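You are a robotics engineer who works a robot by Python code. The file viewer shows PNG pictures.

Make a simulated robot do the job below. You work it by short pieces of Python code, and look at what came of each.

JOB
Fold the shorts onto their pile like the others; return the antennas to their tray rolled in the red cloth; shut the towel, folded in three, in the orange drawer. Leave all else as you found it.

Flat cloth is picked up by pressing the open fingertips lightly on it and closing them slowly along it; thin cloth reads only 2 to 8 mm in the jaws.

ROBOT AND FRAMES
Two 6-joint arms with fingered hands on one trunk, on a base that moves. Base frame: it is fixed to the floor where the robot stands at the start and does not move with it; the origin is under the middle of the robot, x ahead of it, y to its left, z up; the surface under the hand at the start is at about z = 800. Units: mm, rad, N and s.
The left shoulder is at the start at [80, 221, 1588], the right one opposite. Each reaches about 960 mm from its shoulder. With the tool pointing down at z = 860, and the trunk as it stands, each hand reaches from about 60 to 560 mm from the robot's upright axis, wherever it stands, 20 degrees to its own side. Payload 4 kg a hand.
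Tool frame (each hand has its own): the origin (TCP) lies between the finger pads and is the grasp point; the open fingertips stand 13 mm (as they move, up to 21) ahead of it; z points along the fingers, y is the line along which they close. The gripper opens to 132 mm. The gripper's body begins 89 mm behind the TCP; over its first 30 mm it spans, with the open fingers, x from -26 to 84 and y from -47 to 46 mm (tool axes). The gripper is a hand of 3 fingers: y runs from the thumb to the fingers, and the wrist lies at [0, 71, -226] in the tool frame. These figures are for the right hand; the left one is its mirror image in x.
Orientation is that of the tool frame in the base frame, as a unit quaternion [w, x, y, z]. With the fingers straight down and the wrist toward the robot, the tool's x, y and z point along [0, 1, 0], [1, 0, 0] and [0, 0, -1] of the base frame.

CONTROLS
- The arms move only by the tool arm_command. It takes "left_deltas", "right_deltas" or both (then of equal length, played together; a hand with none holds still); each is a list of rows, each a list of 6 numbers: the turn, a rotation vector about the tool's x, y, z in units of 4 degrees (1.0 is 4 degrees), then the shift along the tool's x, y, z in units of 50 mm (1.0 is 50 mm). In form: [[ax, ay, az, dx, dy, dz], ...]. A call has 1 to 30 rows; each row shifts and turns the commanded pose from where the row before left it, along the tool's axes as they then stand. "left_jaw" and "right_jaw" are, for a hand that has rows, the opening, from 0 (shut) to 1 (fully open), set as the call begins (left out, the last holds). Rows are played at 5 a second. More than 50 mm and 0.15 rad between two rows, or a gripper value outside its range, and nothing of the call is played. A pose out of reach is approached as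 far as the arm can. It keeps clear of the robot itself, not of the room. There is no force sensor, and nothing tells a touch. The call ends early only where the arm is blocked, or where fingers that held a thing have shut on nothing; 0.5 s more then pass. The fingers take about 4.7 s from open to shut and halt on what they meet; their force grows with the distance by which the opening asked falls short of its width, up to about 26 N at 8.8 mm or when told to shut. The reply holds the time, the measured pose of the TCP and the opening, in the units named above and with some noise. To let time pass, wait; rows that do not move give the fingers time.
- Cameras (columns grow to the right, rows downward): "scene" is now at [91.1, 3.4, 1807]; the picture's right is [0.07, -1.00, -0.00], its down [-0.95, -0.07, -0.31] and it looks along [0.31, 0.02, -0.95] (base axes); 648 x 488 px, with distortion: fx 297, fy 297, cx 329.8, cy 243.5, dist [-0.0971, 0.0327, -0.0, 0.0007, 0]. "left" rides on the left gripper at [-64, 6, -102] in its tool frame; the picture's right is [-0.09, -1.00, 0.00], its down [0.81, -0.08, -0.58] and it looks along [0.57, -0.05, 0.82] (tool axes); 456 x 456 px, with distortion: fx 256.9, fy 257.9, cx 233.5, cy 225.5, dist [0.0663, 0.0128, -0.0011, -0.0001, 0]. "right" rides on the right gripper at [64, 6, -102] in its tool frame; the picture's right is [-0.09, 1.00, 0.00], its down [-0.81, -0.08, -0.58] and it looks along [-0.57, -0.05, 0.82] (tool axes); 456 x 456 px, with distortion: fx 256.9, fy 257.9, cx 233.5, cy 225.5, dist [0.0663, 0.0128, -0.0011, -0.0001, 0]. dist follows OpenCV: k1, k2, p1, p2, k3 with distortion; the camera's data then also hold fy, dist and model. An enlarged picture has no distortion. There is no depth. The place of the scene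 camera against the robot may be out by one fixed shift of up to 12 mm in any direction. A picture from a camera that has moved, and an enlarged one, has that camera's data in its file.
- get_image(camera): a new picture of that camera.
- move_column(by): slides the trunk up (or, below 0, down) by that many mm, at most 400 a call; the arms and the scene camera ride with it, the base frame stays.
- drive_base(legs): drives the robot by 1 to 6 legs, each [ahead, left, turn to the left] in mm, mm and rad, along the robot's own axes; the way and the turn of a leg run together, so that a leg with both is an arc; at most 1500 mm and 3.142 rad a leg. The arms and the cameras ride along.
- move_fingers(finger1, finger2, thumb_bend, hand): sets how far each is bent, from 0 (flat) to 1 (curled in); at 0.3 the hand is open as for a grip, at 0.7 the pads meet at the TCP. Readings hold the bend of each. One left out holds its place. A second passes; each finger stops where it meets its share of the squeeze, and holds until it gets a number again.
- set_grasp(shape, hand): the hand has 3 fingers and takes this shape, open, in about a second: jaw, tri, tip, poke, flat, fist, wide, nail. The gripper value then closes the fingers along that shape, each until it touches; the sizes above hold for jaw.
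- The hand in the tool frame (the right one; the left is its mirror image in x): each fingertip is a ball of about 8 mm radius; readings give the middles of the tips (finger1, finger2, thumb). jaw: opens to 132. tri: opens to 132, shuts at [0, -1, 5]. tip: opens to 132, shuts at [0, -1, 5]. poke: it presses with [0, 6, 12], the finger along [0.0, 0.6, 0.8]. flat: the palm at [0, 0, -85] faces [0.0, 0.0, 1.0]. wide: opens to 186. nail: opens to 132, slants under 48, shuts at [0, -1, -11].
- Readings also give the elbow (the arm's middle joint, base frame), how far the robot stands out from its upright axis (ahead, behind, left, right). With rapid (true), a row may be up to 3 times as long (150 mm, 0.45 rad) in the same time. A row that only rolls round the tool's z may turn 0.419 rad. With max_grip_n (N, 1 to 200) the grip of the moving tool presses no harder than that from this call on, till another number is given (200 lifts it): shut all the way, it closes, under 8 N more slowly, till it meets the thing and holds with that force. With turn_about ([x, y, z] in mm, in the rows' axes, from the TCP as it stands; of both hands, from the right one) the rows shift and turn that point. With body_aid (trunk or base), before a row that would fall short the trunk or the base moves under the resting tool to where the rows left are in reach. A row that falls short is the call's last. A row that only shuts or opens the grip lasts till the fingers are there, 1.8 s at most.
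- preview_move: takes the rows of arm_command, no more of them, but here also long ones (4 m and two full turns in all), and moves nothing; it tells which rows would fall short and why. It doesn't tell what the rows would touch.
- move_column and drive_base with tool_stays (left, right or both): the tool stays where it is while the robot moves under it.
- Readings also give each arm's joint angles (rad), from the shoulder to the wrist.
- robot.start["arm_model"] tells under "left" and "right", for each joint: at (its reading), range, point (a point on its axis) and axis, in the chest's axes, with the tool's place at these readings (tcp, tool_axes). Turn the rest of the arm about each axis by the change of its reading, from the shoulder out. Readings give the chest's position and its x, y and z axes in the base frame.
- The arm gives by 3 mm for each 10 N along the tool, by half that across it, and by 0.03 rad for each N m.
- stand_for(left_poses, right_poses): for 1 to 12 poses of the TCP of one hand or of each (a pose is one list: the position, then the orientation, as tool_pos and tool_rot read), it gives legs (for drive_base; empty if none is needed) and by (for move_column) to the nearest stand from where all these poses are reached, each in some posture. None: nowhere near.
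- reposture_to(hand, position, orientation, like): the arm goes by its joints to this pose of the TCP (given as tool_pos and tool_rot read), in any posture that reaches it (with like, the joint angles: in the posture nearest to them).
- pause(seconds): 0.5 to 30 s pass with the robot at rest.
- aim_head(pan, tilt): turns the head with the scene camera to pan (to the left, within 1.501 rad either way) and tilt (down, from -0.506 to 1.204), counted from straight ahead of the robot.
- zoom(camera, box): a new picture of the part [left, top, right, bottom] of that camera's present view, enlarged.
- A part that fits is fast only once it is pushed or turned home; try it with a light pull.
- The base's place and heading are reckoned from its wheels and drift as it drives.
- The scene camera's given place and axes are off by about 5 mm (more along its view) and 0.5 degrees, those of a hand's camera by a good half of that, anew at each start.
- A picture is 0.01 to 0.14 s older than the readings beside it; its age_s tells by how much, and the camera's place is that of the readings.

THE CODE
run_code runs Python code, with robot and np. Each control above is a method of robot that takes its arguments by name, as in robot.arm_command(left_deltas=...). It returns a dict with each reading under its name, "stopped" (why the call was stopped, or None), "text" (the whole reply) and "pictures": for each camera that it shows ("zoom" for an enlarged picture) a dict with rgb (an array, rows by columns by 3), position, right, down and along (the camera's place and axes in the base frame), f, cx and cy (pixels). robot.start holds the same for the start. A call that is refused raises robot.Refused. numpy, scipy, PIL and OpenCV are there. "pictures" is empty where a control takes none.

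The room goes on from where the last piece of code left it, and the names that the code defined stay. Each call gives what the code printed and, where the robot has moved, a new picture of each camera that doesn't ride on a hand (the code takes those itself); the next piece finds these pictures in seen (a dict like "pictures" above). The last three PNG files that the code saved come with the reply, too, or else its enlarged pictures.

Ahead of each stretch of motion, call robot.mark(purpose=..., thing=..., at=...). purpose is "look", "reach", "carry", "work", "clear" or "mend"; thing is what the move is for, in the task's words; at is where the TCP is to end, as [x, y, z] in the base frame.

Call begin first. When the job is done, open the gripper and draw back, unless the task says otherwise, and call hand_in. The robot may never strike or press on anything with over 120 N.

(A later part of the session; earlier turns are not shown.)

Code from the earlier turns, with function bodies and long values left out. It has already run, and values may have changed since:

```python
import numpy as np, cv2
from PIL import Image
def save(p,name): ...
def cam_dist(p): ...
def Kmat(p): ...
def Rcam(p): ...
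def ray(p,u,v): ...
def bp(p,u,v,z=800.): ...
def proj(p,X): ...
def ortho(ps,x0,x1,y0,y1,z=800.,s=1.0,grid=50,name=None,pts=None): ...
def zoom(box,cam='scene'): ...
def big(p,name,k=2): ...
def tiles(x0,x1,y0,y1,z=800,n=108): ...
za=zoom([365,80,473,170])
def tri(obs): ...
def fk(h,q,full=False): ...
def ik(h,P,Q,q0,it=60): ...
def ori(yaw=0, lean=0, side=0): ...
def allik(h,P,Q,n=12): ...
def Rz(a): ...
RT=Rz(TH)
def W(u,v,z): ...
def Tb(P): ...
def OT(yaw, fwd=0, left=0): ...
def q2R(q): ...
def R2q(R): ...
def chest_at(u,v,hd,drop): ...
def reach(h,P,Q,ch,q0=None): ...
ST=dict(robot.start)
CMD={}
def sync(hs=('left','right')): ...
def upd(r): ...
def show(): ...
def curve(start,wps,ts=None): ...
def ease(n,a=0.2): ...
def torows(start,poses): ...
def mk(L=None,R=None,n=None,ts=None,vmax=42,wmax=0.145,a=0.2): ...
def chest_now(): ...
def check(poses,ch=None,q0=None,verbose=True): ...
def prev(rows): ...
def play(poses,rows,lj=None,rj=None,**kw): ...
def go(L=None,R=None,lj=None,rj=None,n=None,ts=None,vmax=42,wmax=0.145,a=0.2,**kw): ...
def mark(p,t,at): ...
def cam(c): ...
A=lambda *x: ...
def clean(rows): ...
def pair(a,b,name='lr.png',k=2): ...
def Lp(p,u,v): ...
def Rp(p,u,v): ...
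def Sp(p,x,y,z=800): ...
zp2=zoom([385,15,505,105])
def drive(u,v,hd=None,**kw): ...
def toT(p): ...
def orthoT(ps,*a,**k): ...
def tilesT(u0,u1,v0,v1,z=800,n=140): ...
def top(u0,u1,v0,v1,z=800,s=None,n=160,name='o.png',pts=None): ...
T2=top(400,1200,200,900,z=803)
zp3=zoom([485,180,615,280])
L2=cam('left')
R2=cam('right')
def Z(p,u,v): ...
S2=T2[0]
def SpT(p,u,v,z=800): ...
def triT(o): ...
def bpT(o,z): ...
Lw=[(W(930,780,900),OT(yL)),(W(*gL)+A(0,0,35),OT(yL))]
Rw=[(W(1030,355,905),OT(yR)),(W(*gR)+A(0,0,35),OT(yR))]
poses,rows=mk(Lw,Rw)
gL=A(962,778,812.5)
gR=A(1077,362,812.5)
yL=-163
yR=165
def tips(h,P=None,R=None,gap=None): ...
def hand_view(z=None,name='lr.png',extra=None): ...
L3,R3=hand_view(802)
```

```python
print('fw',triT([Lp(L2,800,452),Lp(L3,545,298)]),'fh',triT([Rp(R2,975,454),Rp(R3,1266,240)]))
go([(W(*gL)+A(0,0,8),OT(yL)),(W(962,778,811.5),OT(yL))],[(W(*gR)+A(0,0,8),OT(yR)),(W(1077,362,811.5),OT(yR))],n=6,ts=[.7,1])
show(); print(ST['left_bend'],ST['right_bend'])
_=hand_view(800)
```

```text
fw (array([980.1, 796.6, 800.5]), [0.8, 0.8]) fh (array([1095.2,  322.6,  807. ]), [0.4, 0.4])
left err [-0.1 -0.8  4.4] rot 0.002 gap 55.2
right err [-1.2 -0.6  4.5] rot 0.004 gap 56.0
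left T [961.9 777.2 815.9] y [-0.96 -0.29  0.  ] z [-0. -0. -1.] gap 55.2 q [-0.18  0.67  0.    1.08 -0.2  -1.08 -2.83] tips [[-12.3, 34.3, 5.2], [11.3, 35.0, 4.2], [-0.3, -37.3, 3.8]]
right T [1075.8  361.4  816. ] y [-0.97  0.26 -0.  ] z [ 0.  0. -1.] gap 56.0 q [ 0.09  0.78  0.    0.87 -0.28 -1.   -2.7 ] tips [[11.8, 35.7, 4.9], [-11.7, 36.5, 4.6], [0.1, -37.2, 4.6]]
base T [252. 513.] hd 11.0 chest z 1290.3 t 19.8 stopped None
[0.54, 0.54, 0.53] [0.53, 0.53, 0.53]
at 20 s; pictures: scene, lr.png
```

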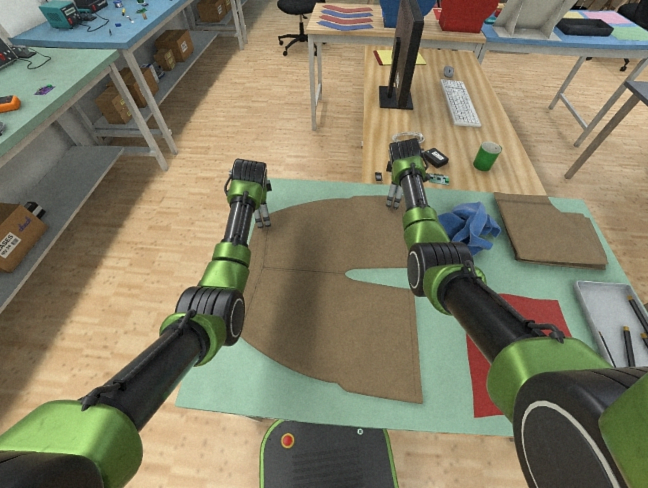

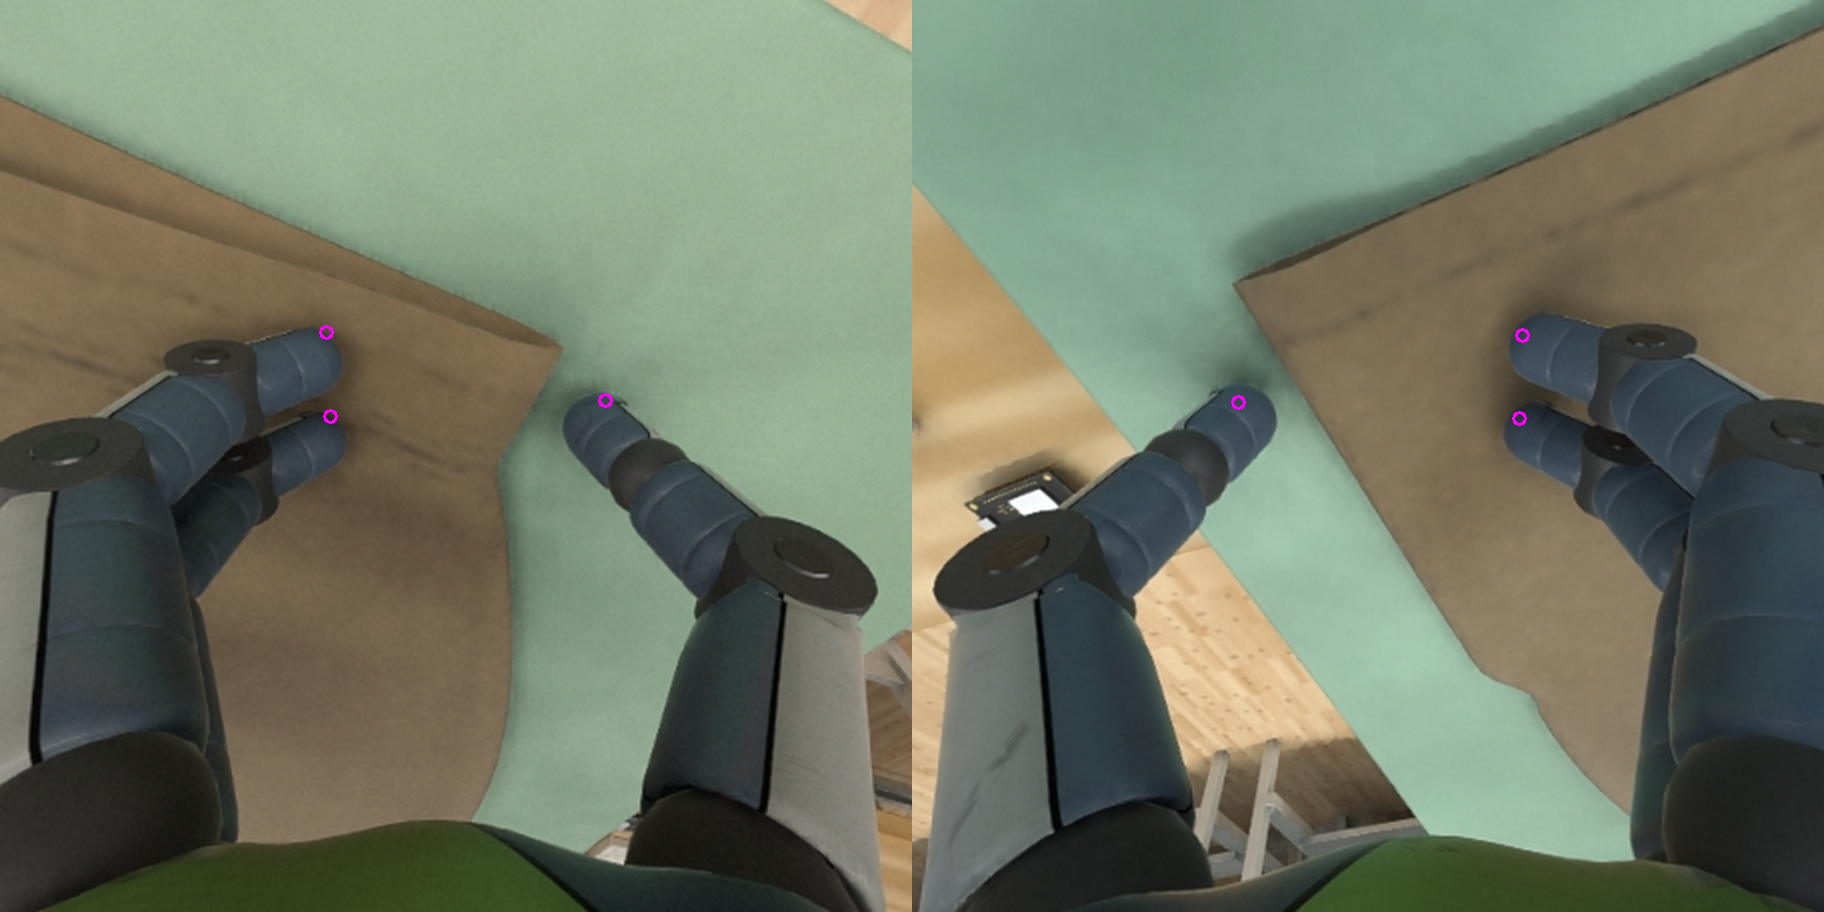

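```python
def grip(lj=None,rj=None,n=3,**kw):
    args={}
    for h,j in(('left',lj),('right',rj)):
        if j is not None: args[h+'_deltas']=[[0.]*6]*n; args[h+'_jaw']=float(j/132)
    r=upd(robot.arm_command(**args,**kw))
    if r['stopped']: print('STOPPED',r['stopped'])
    return r
grip(0,0,n=4); show()
_=hand_view()
```

```text
left T [962.8 776.4 816.1] y [-0.96 -0.29  0.  ] z [-0. -0. -1.] gap 3.4 q [-0.18  0.67  0.    1.08 -0.2  -1.08 -2.83] tips [[-12.0, 17.4, 4.2], [12.0, 16.8, 5.0], [0.0, 2.2, 2.2]]
right T [1076.3  362.   816. ] y [-0.97  0.26 -0.01] z [ 0.01  0.   -1.  ] gap 0.0 q [ 0.09  0.79  0.    0.87 -0.28 -1.   -2.7 ] tips [[11.5, 13.3, 4.9], [-13.0, 14.1, 5.6], [-0.5, -1.5, 4.9]]
base T [252. 513.] hd 11.0 chest z 1290.1 t 23.6 stopped None
at 24 s; pictures: scene, lr.png
```

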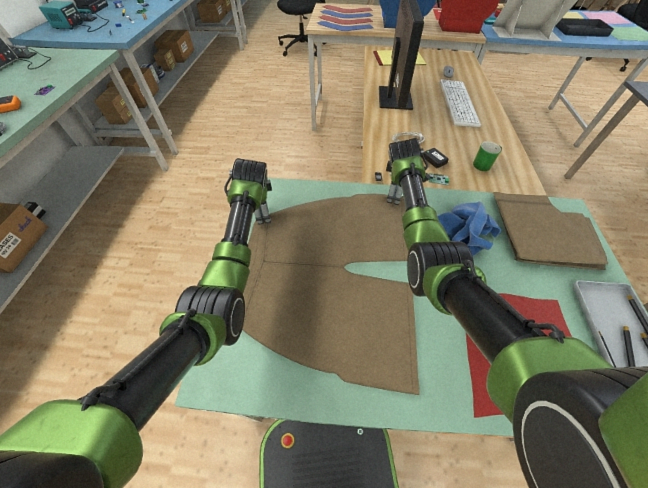

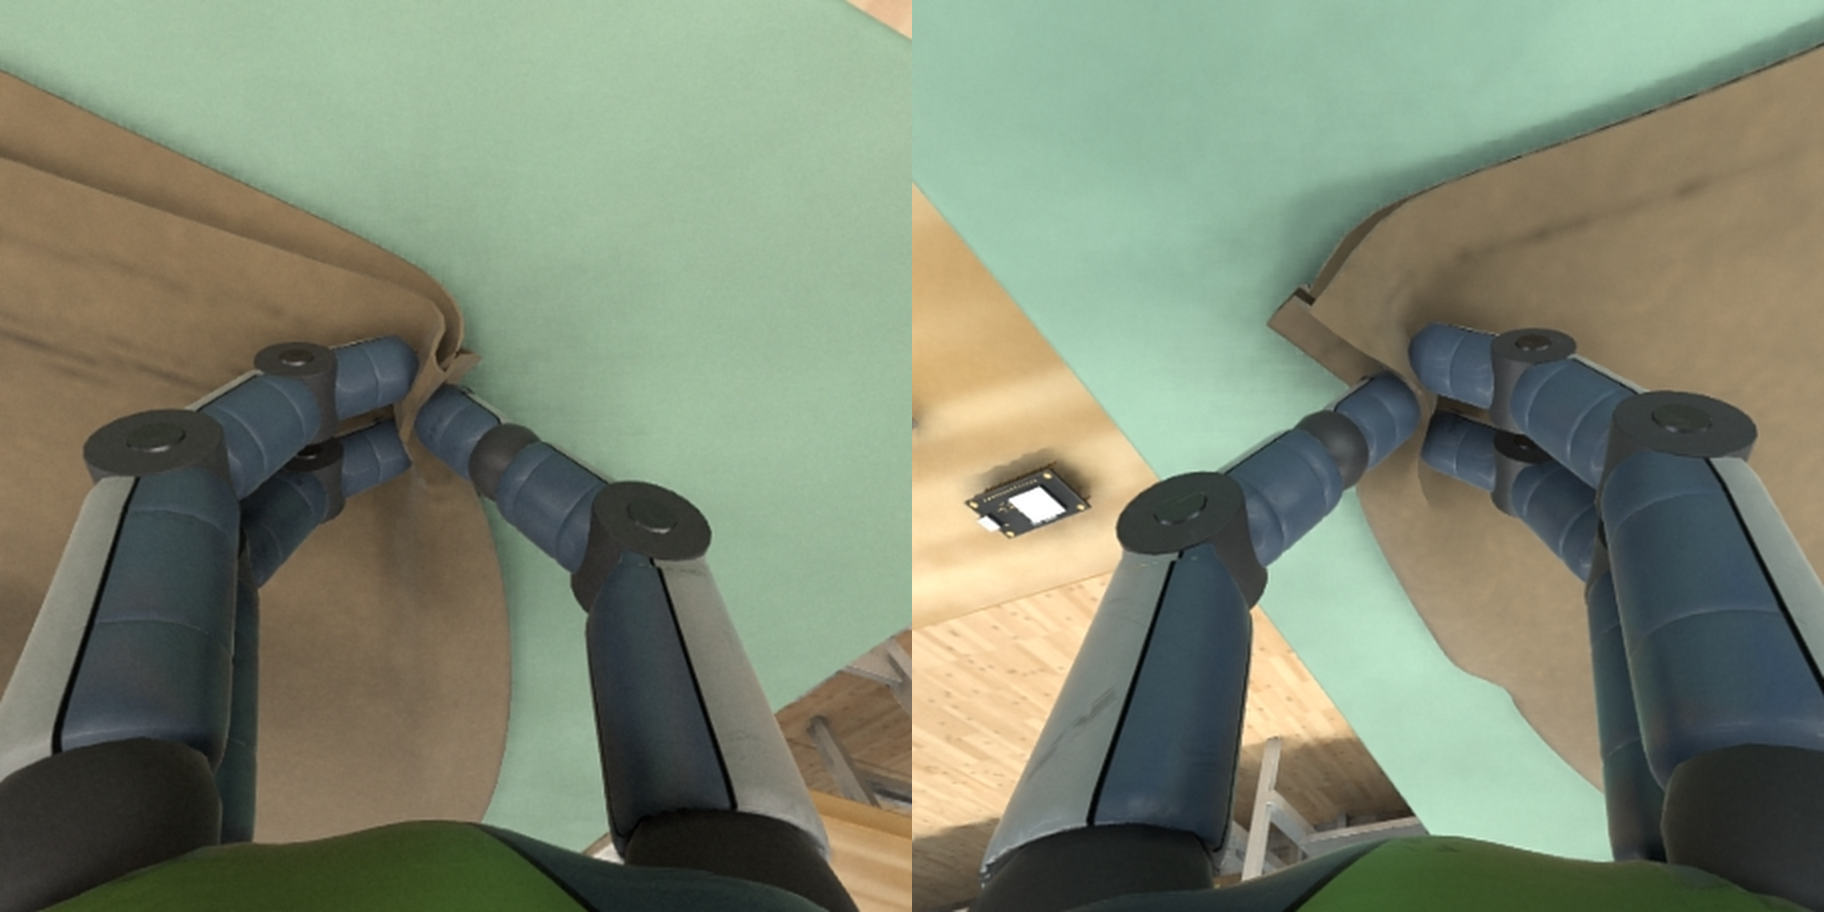

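```python
T3=top(400,1200,200,900,z=803,name='o1.png')
c=800
mark('work','shorts',W(c-260,362,840))
Lw=[(W(955,777,845),OT(yL)),(W(c+100,777,900),OT(yL,5))]
Rw=[(W(1062,362,865),OT(yR)),(W(c+100,362,990),OT(yR,5))]
poses,rows=mk(Lw,Rw,ts=[.28,1],vmax=24); check(poses)
if clean(rows): play(poses,rows)
_=hand_view()
```

```text
left n 17 maxerr 0.1 bad [] margins [1.69 1.48 0.97 2.66 0.67 0.11] maxstep 0.04 min|j6| 1.06 elbow/wrist z [ 980. 1040.] end [-0.17  0.5   0.    1.6  -0.18 -1.34 -2.89]
right n 17 maxerr 0.1 bad [] margins [1.78 1.35 0.57 2.58 0.31 0.14] maxstep 0.10 min|j6| 0.98 elbow/wrist z [ 970. 1041.] end [ 0.04  0.46  0.    1.99 -0.28 -1.7  -2.86]
left err [ 0.3 -0.8  0. ] rot 0.003 gap 3.1
right err [-1.7 -0.3  1.4] rot 0.006 gap 0.0
at 28 s; pictures: scene, o1.png, lr.png
```

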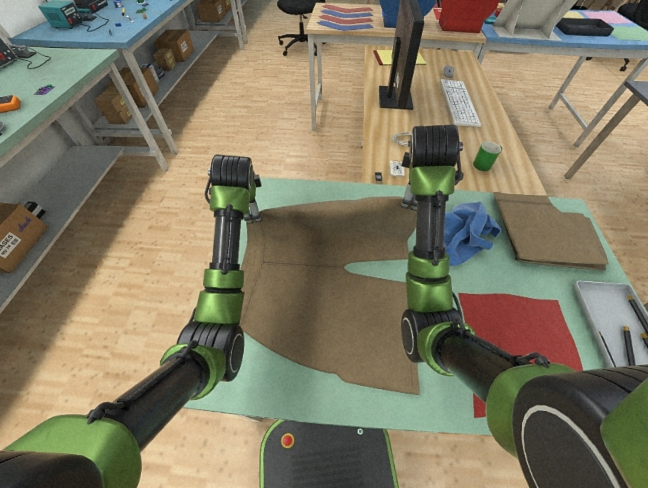

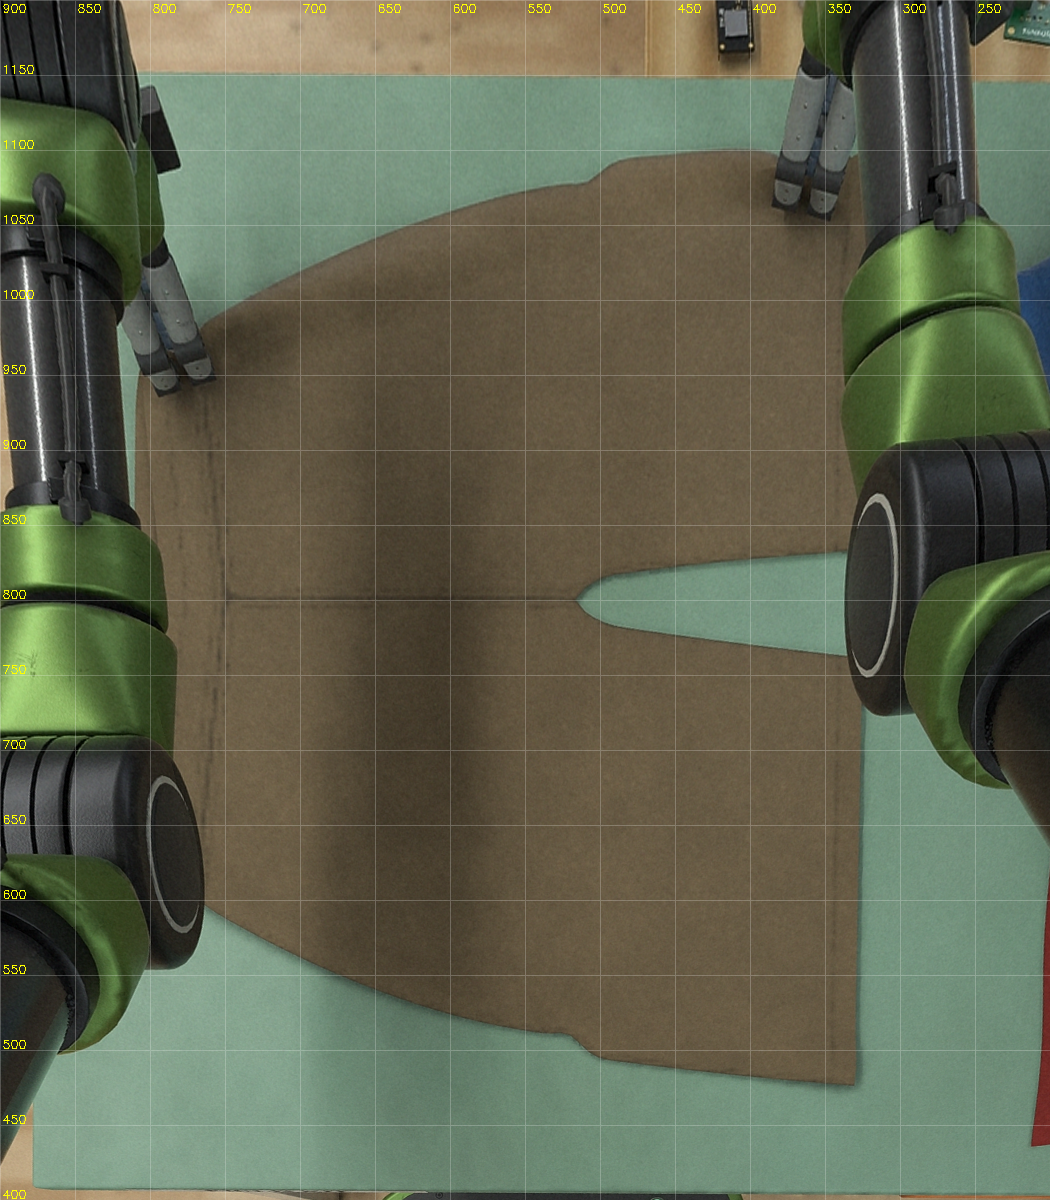

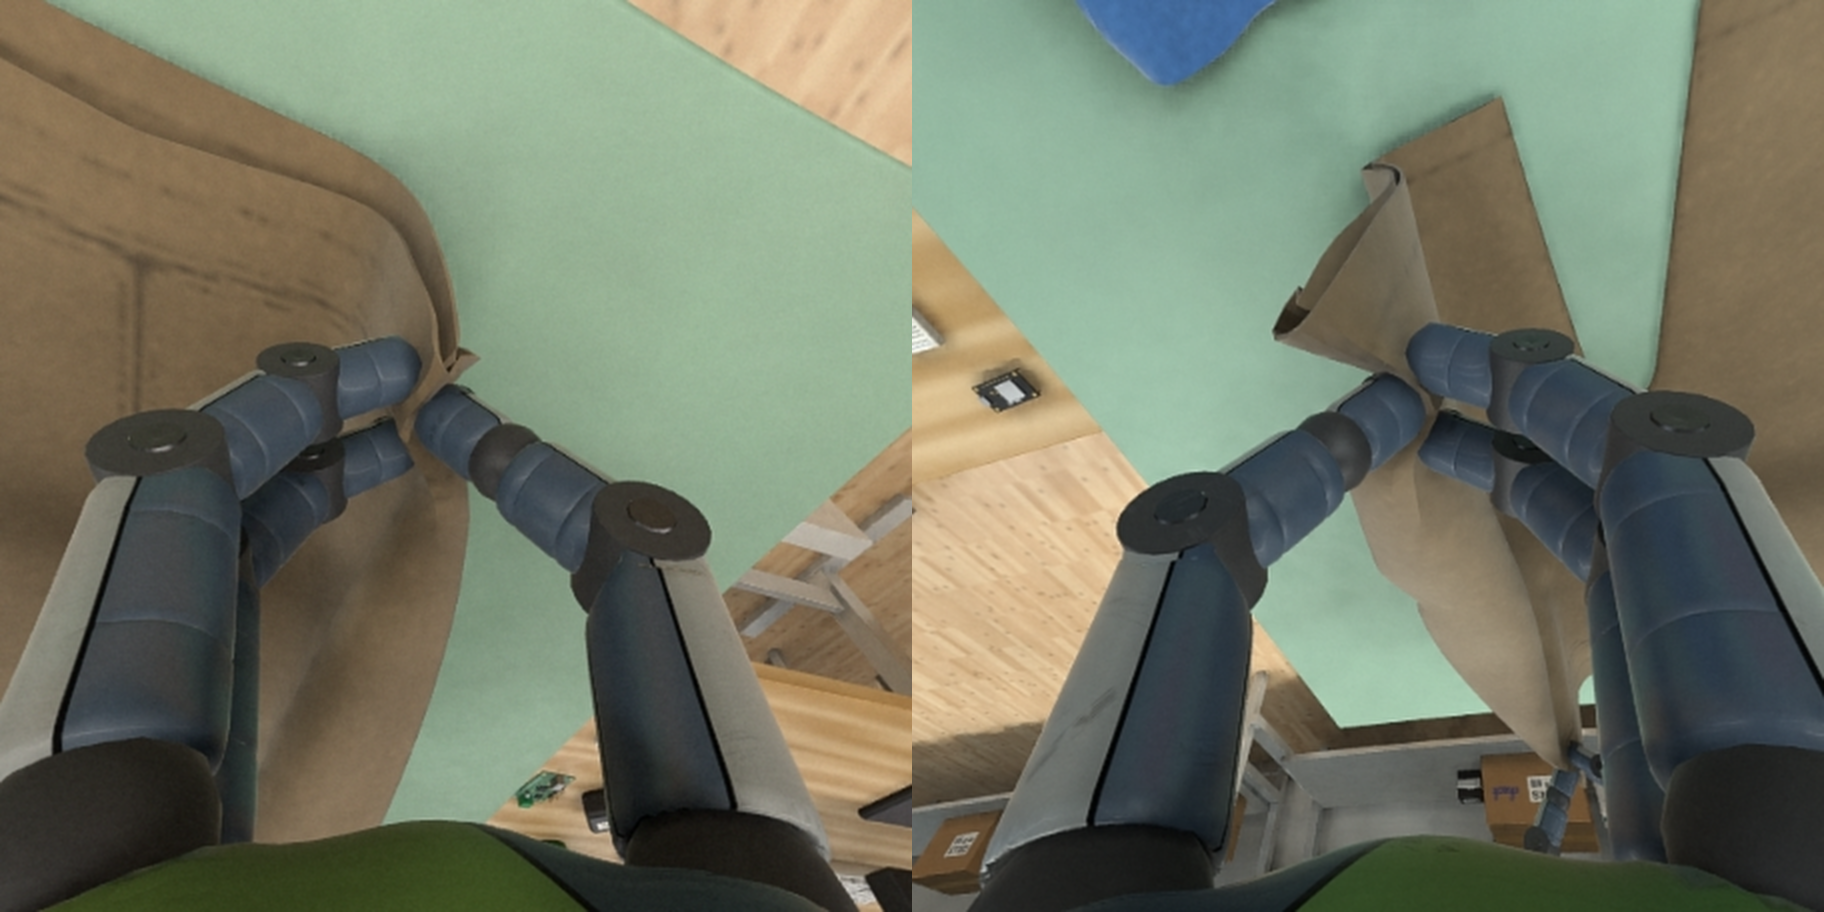

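```python
Lw=[(W(c+50,777,930),OT(yL,12)),(W(c-15,777,942),OT(yL,20))]
Rw=[(W(c+45,364,1035),OT(yR,12)),(W(c-35,366,1050),OT(yR,20))]
poses,rows=mk(Lw,Rw,ts=[.5,1],vmax=24); q=check(poses)
ch2=chest_at(60,513,11,297)
q=check({h:[poses[h][-1]] for h in poses},ch2,q)
sv=dict(CMD); CMD.update({h:poses[h][-1] for h in poses})
p2,r2=mk([(W(c-100,777,895),OT(yL,33)),(W(c-152,777,832),OT(yL,45))],[(W(c-170,364,945),OT(yR,33)),(W(c-268,362,832),OT(yR,45))],ts=[.5,1],vmax=22); check(p2,ch2,q)
CMD.update(sv)
```

```text
left n 9 maxerr 0.0 bad [] margins [1.7  1.28 0.36 2.69 0.64 0.11] maxstep 0.08 min|j6| 1.31 elbow/wrist z [ 923. 1122.] end [-0.16  0.13  0.    2.21 -0.17 -1.31 -2.89]
right n 9 maxerr 14.4 bad [8] margins [1.78 1.35 0.   2.44 0.21 0.12] maxstep 0.08 min|j6| 1.71 elbow/wrist z [ 930. 1214.] end [-0.09  0.2   0.    2.57 -0.42 -1.79 -2.88]
left n 1 maxerr 0.0 bad [] margins [1.7  1.61 1.02 2.67 0.93 0.17] maxstep 0.00 min|j6| 1.08 elbow/wrist z [ 992. 1131.] end [-0.17  0.55  0.    1.54 -0.19 -1.08 -2.83]
right n 1 maxerr 0.0 bad [] margins [1.84 1.66 0.55 2.55 0.49 0.17] maxstep 0.00 min|j6| 1.52 elbow/wrist z [ 982. 1239.] end [ 0.02  0.51  0.    2.01 -0.31 -1.52 -2.83]
left n 19 maxerr 0.0 bad [] margins [1.7  1.04 0.65 2.4  0.93 0.17] maxstep 0.06 min|j6| 0.34 elbow/wrist z [914. 944.] end [-0.15 -0.11  0.    1.87 -0.47 -0.34 -2.47]
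right n 19 maxerr 0.1 bad [] margins [1.59 0.53 0.17 1.53 0.5  0.17] maxstep 0.16 min|j6| 0.65 elbow/wrist z [914. 943.] end [-0.28 -0.62  0.    2.24 -1.33 -0.65 -1.61]
at 28 s; pictures: none, as the robot has not moved
```

```python
Lw=[(W(c+62,777,925),OT(yL,10)),(W(c+15,777,940),OT(yL,17))]
Rw=[(W(c+66,364,1022),OT(yR,10)),(W(c+25,366,1047),OT(yR,17))]
poses,rows=mk(Lw,Rw,ts=[.5,1],vmax=24); q=check(poses)
check({h:[poses[h][-1]] for h in poses},chest_at(42,513,11,297),q)
if clean(rows):
    play(poses,rows)
    drive(42,513,tool_stays='both'); show()
_=hand_view()
```

```text
left n 5 maxerr 0.0 bad [] margins [1.7  1.38 0.48 2.69 0.64 0.11] maxstep 0.11 min|j6| 1.34 elbow/wrist z [ 933. 1125.] end [-0.16  0.23  0.    2.09 -0.17 -1.34 -2.89]
right n 5 maxerr 0.0 bad [] margins [1.84 1.48 0.17 2.5  0.24 0.12] maxstep 0.10 min|j6| 1.72 elbow/wrist z [ 947. 1217.] end [-0.03  0.32  0.    2.4  -0.36 -1.76 -2.88]
left n 1 maxerr 0.0 bad [] margins [1.7  1.45 1.24 2.66 0.99 0.18] maxstep 0.00 min|j6| 1.02 elbow/wrist z [1032. 1136.] end [-0.17  0.71  0.    1.27 -0.2  -1.02 -2.82]
right n 1 maxerr 0.0 bad [] margins [1.82 1.48 0.88 2.58 0.59 0.19] maxstep 0.00 min|j6| 1.42 elbow/wrist z [1025. 1243.] end [ 0.05  0.68  0.    1.68 -0.29 -1.42 -2.81]
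left err [-0.1 -1.   0.9] rot 0.004 gap 3.1
right err [-1.7 -0.6  0.7] rot 0.003 gap 0.0
left T [823.  772.5 940.4] y [-0.92 -0.29 -0.28] z [ 0.29 -0.   -0.96] gap 3.1 q [-0.18  0.72  0.    1.27 -0.2  -1.02 -2.82] tips [[-12.0, 16.2, 4.2], [12.0, 16.8, 5.0], [0.0, 2.2, 2.2]]
right T [ 828.8  361.6 1047.6] y [-0.92  0.27 -0.28] z [ 0.29 -0.   -0.96] gap 0.0 q [ 0.06  0.69  0.    1.69 -0.28 -1.42 -2.82] tips [[11.8, 12.3, 4.7], [-11.5, 13.0, 5.1], [-0.5, 0.5, 3.0]]
base T [ 47. 509.] hd 10.9 chest z 1290.0 t 34.6 stopped None
at 36 s; pictures: scene, lr.png
```

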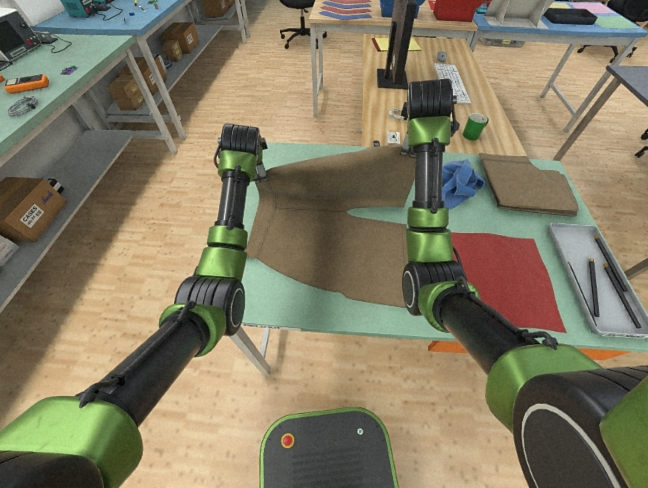

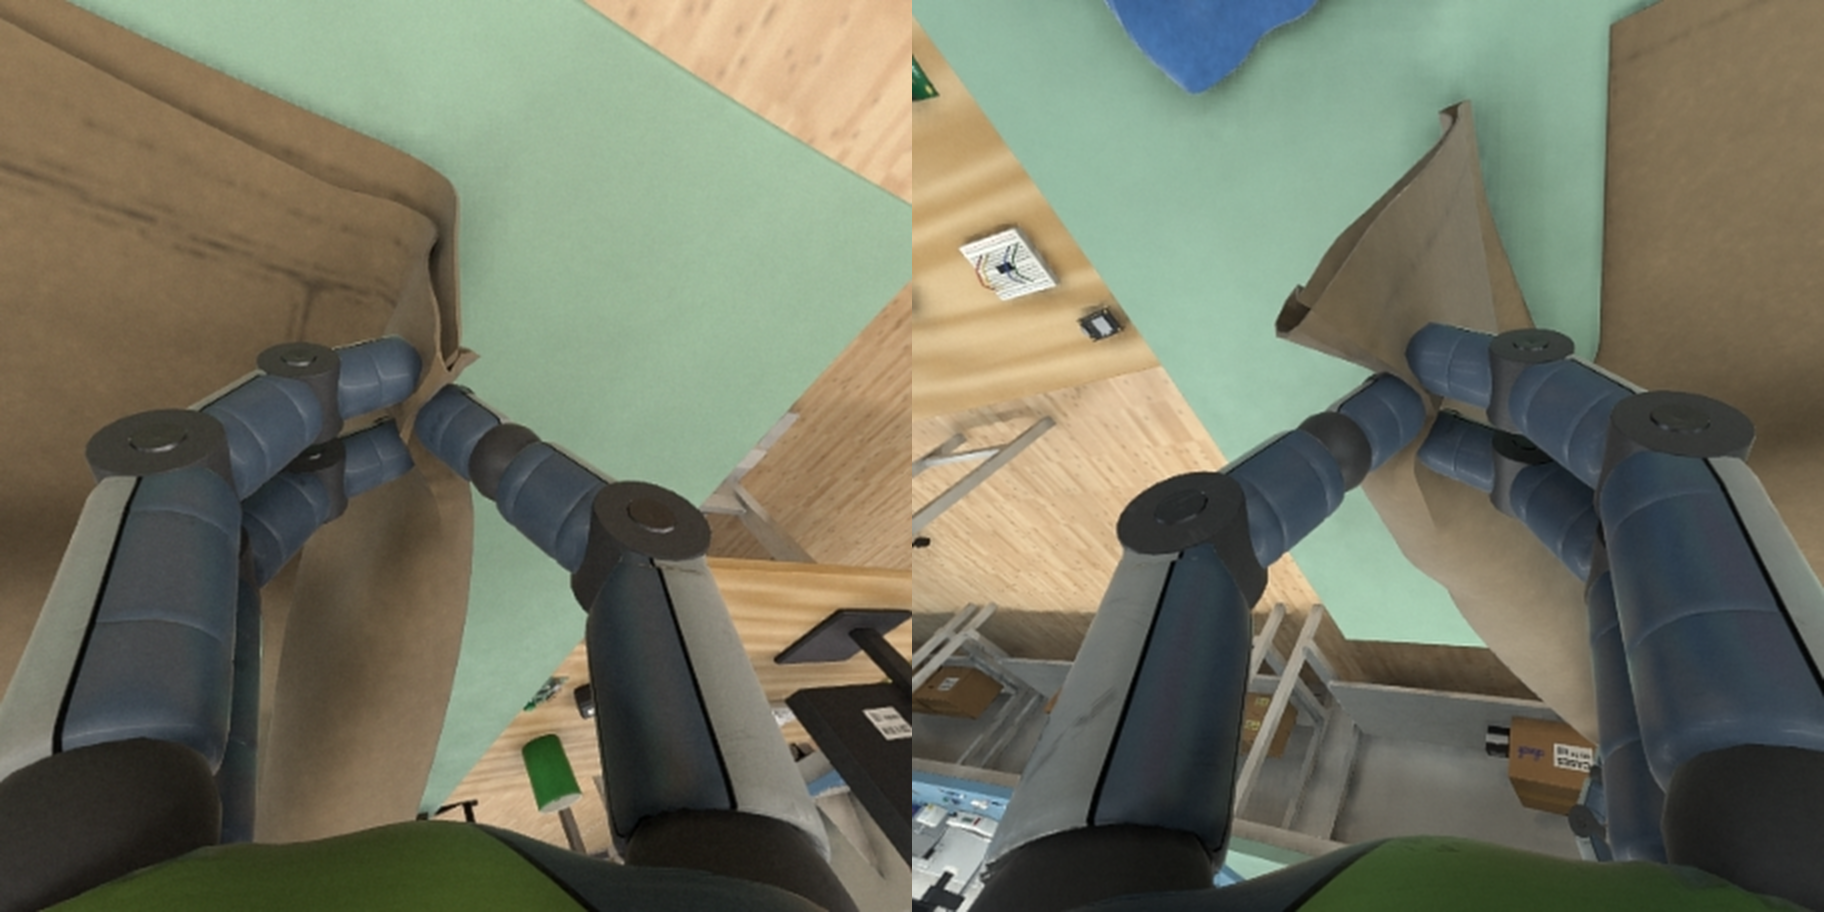

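```python
T4=top(400,1000,200,900,z=803,name='o1.png')
```

```text
at 36 s; pictures: o1.png
```

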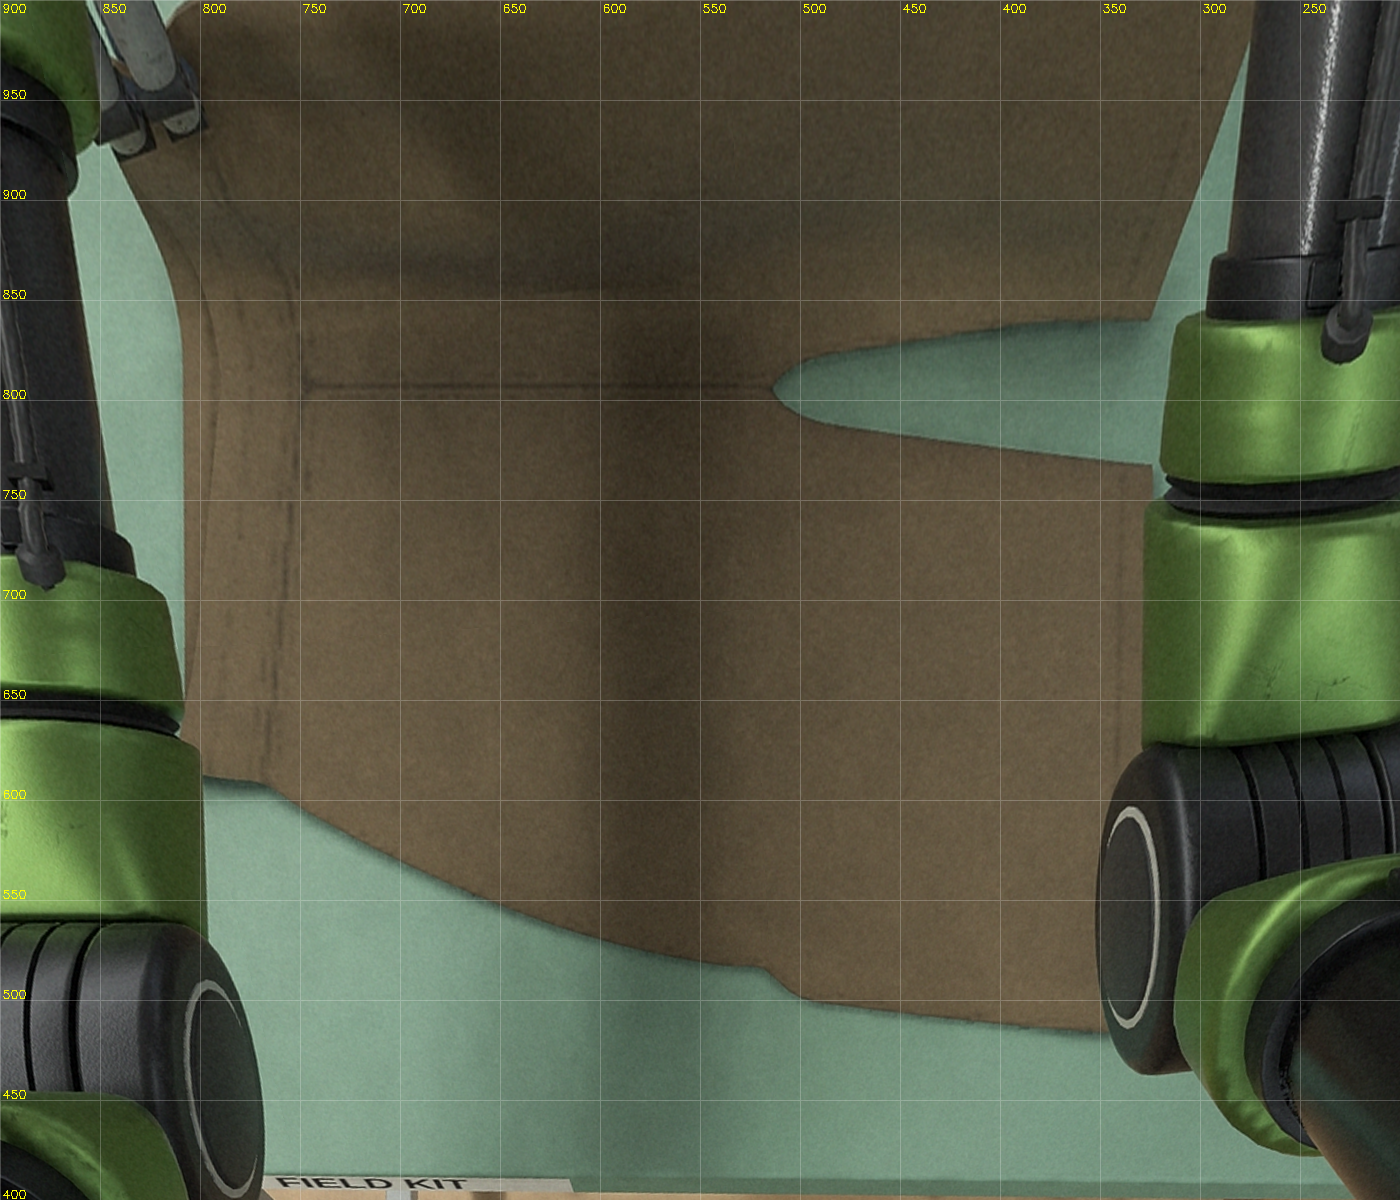

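```python
c=806
mark('work','shorts',W(c-262,360,833))
Lw=[(W(c-8,773,948),OT(yL,20)),(W(c-35,773,944),OT(yL,23)),(W(c-100,774,896),OT(yL,34)),(W(c-146,775,833),OT(yL,45))]
Rw=[(W(c-12,363,1066),OT(yR,20)),(W(c-55,363,1062),OT(yR,23)),(W(c-170,362,958),OT(yR,34)),(W(c-262,360,833),OT(yR,45))]
poses,rows=mk(Lw,Rw,ts=[.12,.24,.62,1],vmax=20); q=check(poses)
if clean(rows): play(poses,rows)
_=hand_view()
T5=top(400,900,250,900,z=806,name='o1.png')
```

```text
left n 27 maxerr 0.1 bad [] margins [1.69 1.12 0.73 2.37 0.97 0.19] maxstep 0.06 min|j6| 0.35 elbow/wrist z [914. 945.] end [-0.16 -0.03  0.    1.81 -0.5  -0.35 -2.44]
right n 27 maxerr 0.1 bad [] margins [1.68 0.61 0.2  1.63 0.52 0.17] maxstep 0.13 min|j6| 0.58 elbow/wrist z [913. 944.] end [-0.19 -0.55  0.    2.21 -1.23 -0.58 -1.72]
left err [-0.4 -0.1 -0.2] rot 0.006 gap 2.8
right err [-0.2  0.7 -0.6] rot 0.004 gap 0.0
at 42 s; pictures: scene, lr.png, o1.png
```

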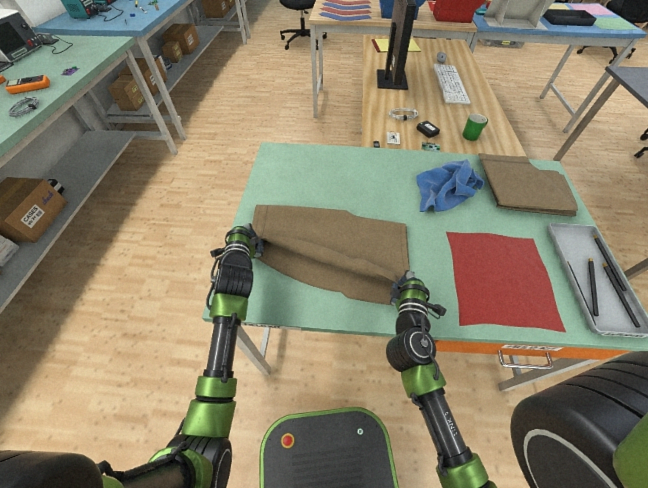

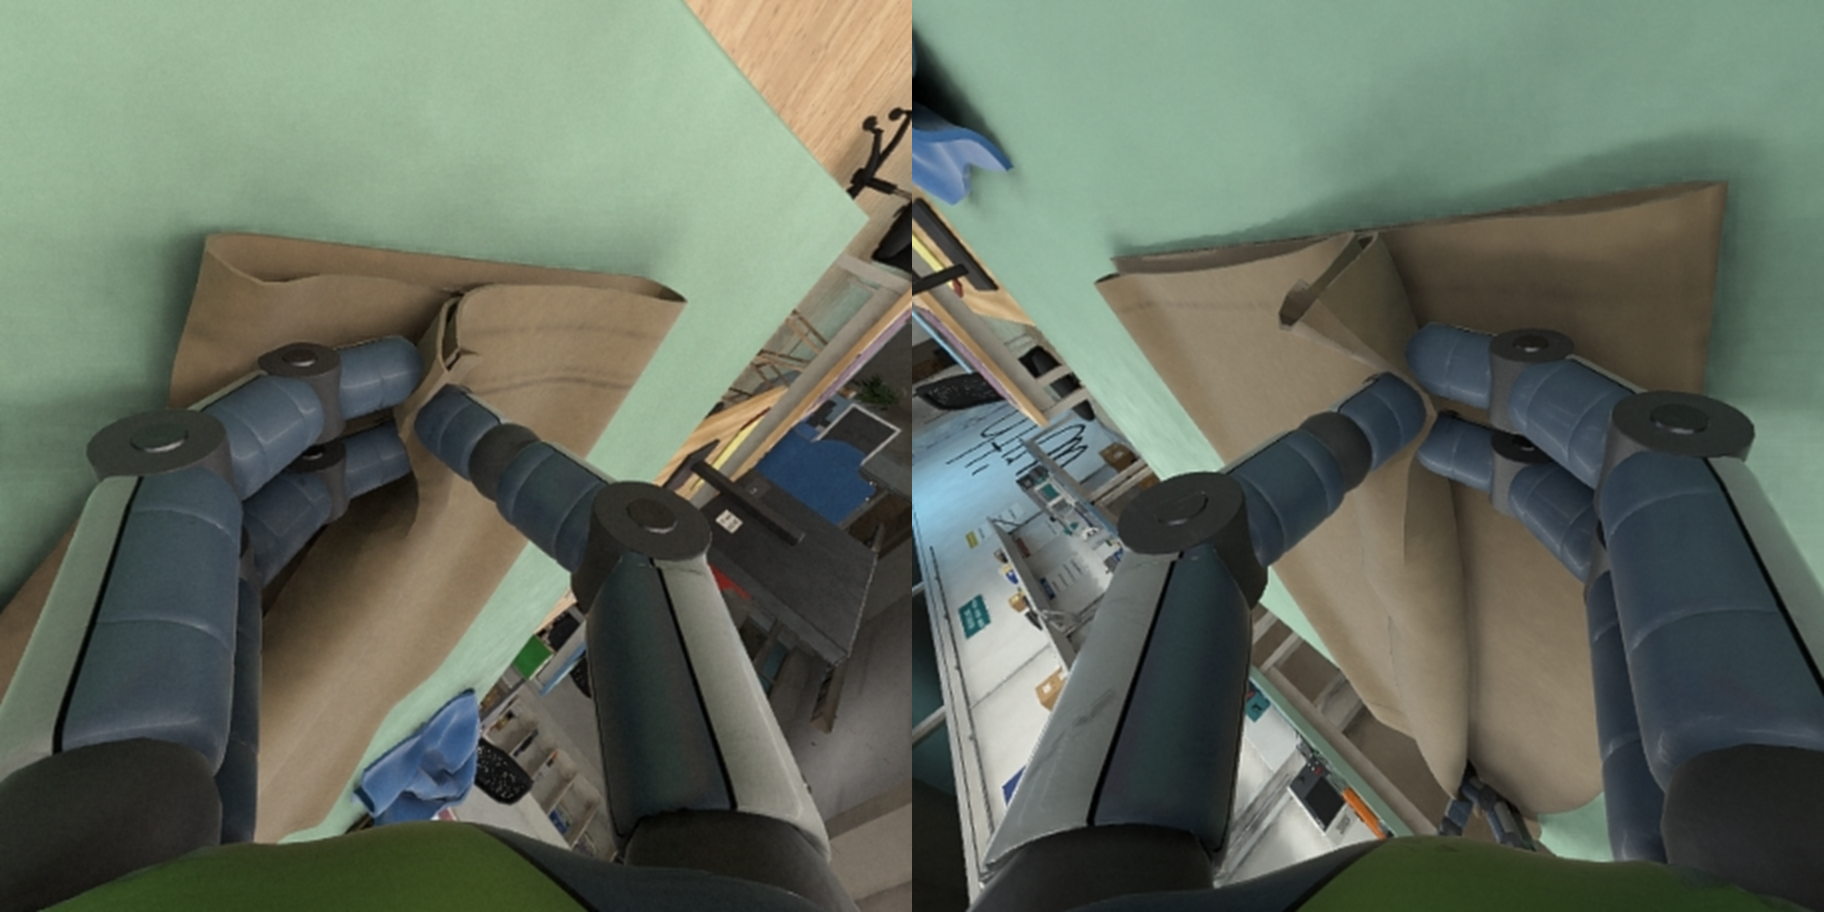

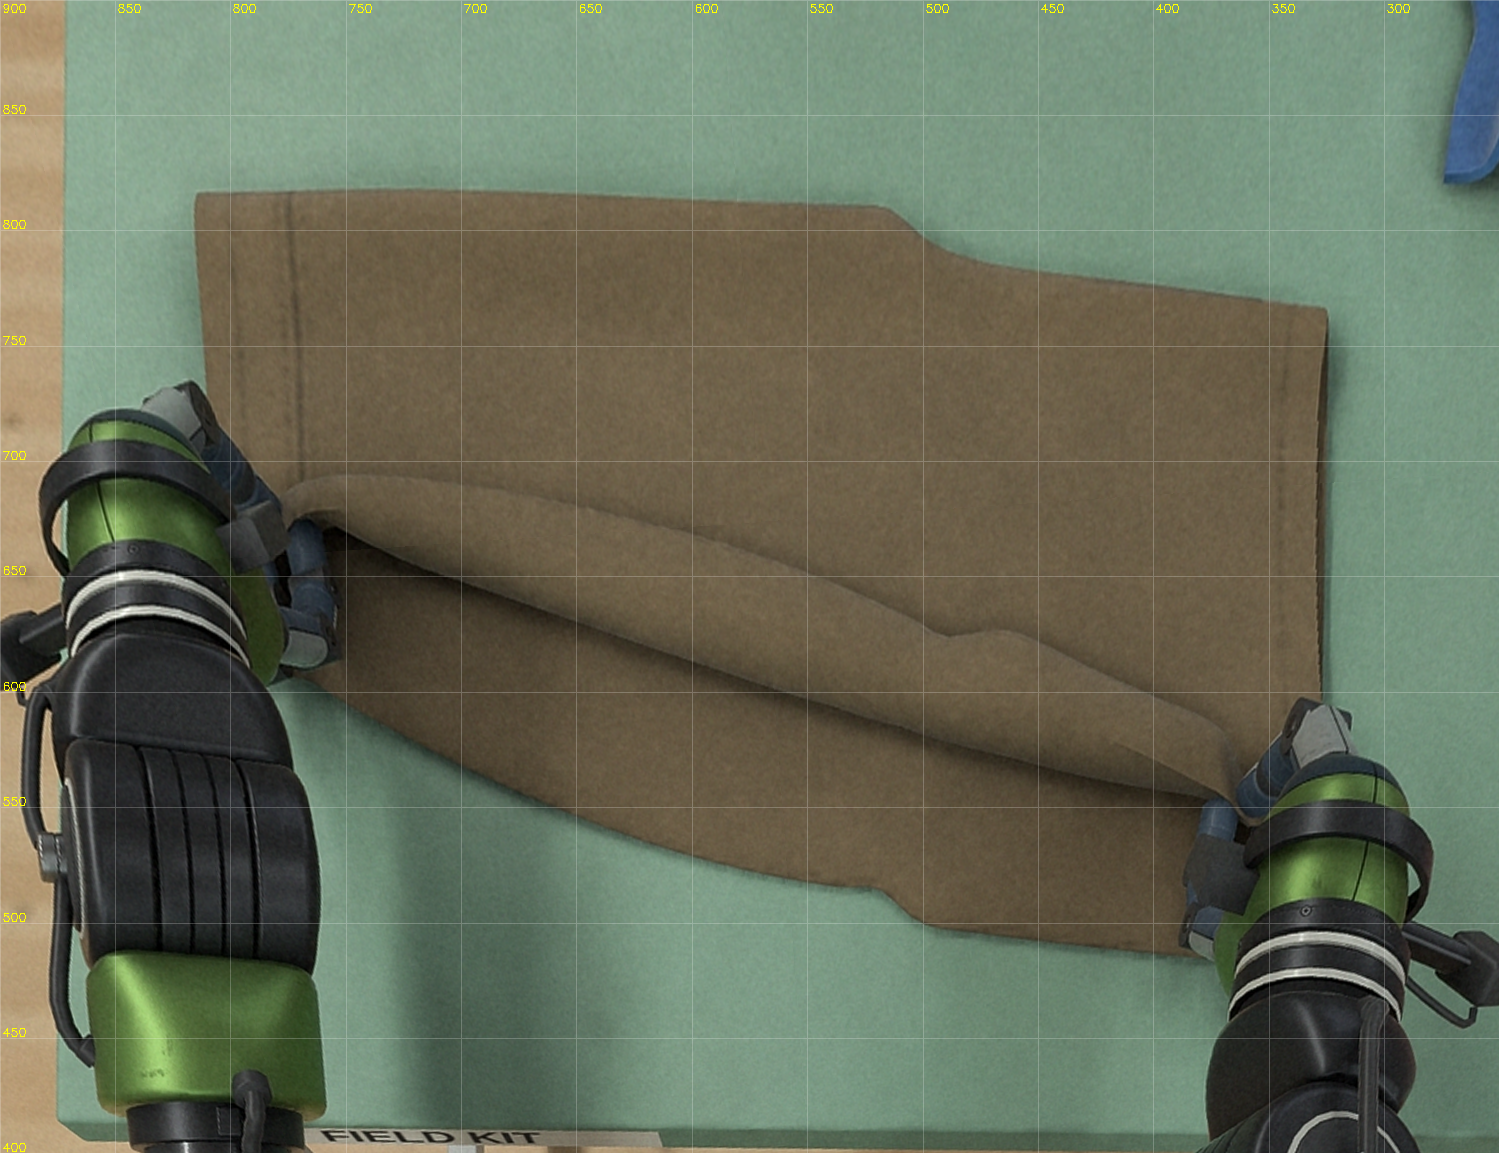

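```python
mark('clear','shorts',W(c-280,360,838))
go([(W(c-160,775,838),OT(yL,22))],[(W(c-276,360,838),OT(yR,22))],lj=66,rj=66,n=12)
_=hand_view()
T5=top(400,900,250,900,z=806,name='o1.png')
```

```text
left err [-0.2  0.3  0. ] rot 0.002 gap 66.9
right err [0.1 0.2 0.3] rot 0.004 gap 66.9
at 45 s; pictures: scene, lr.png, o1.png
```

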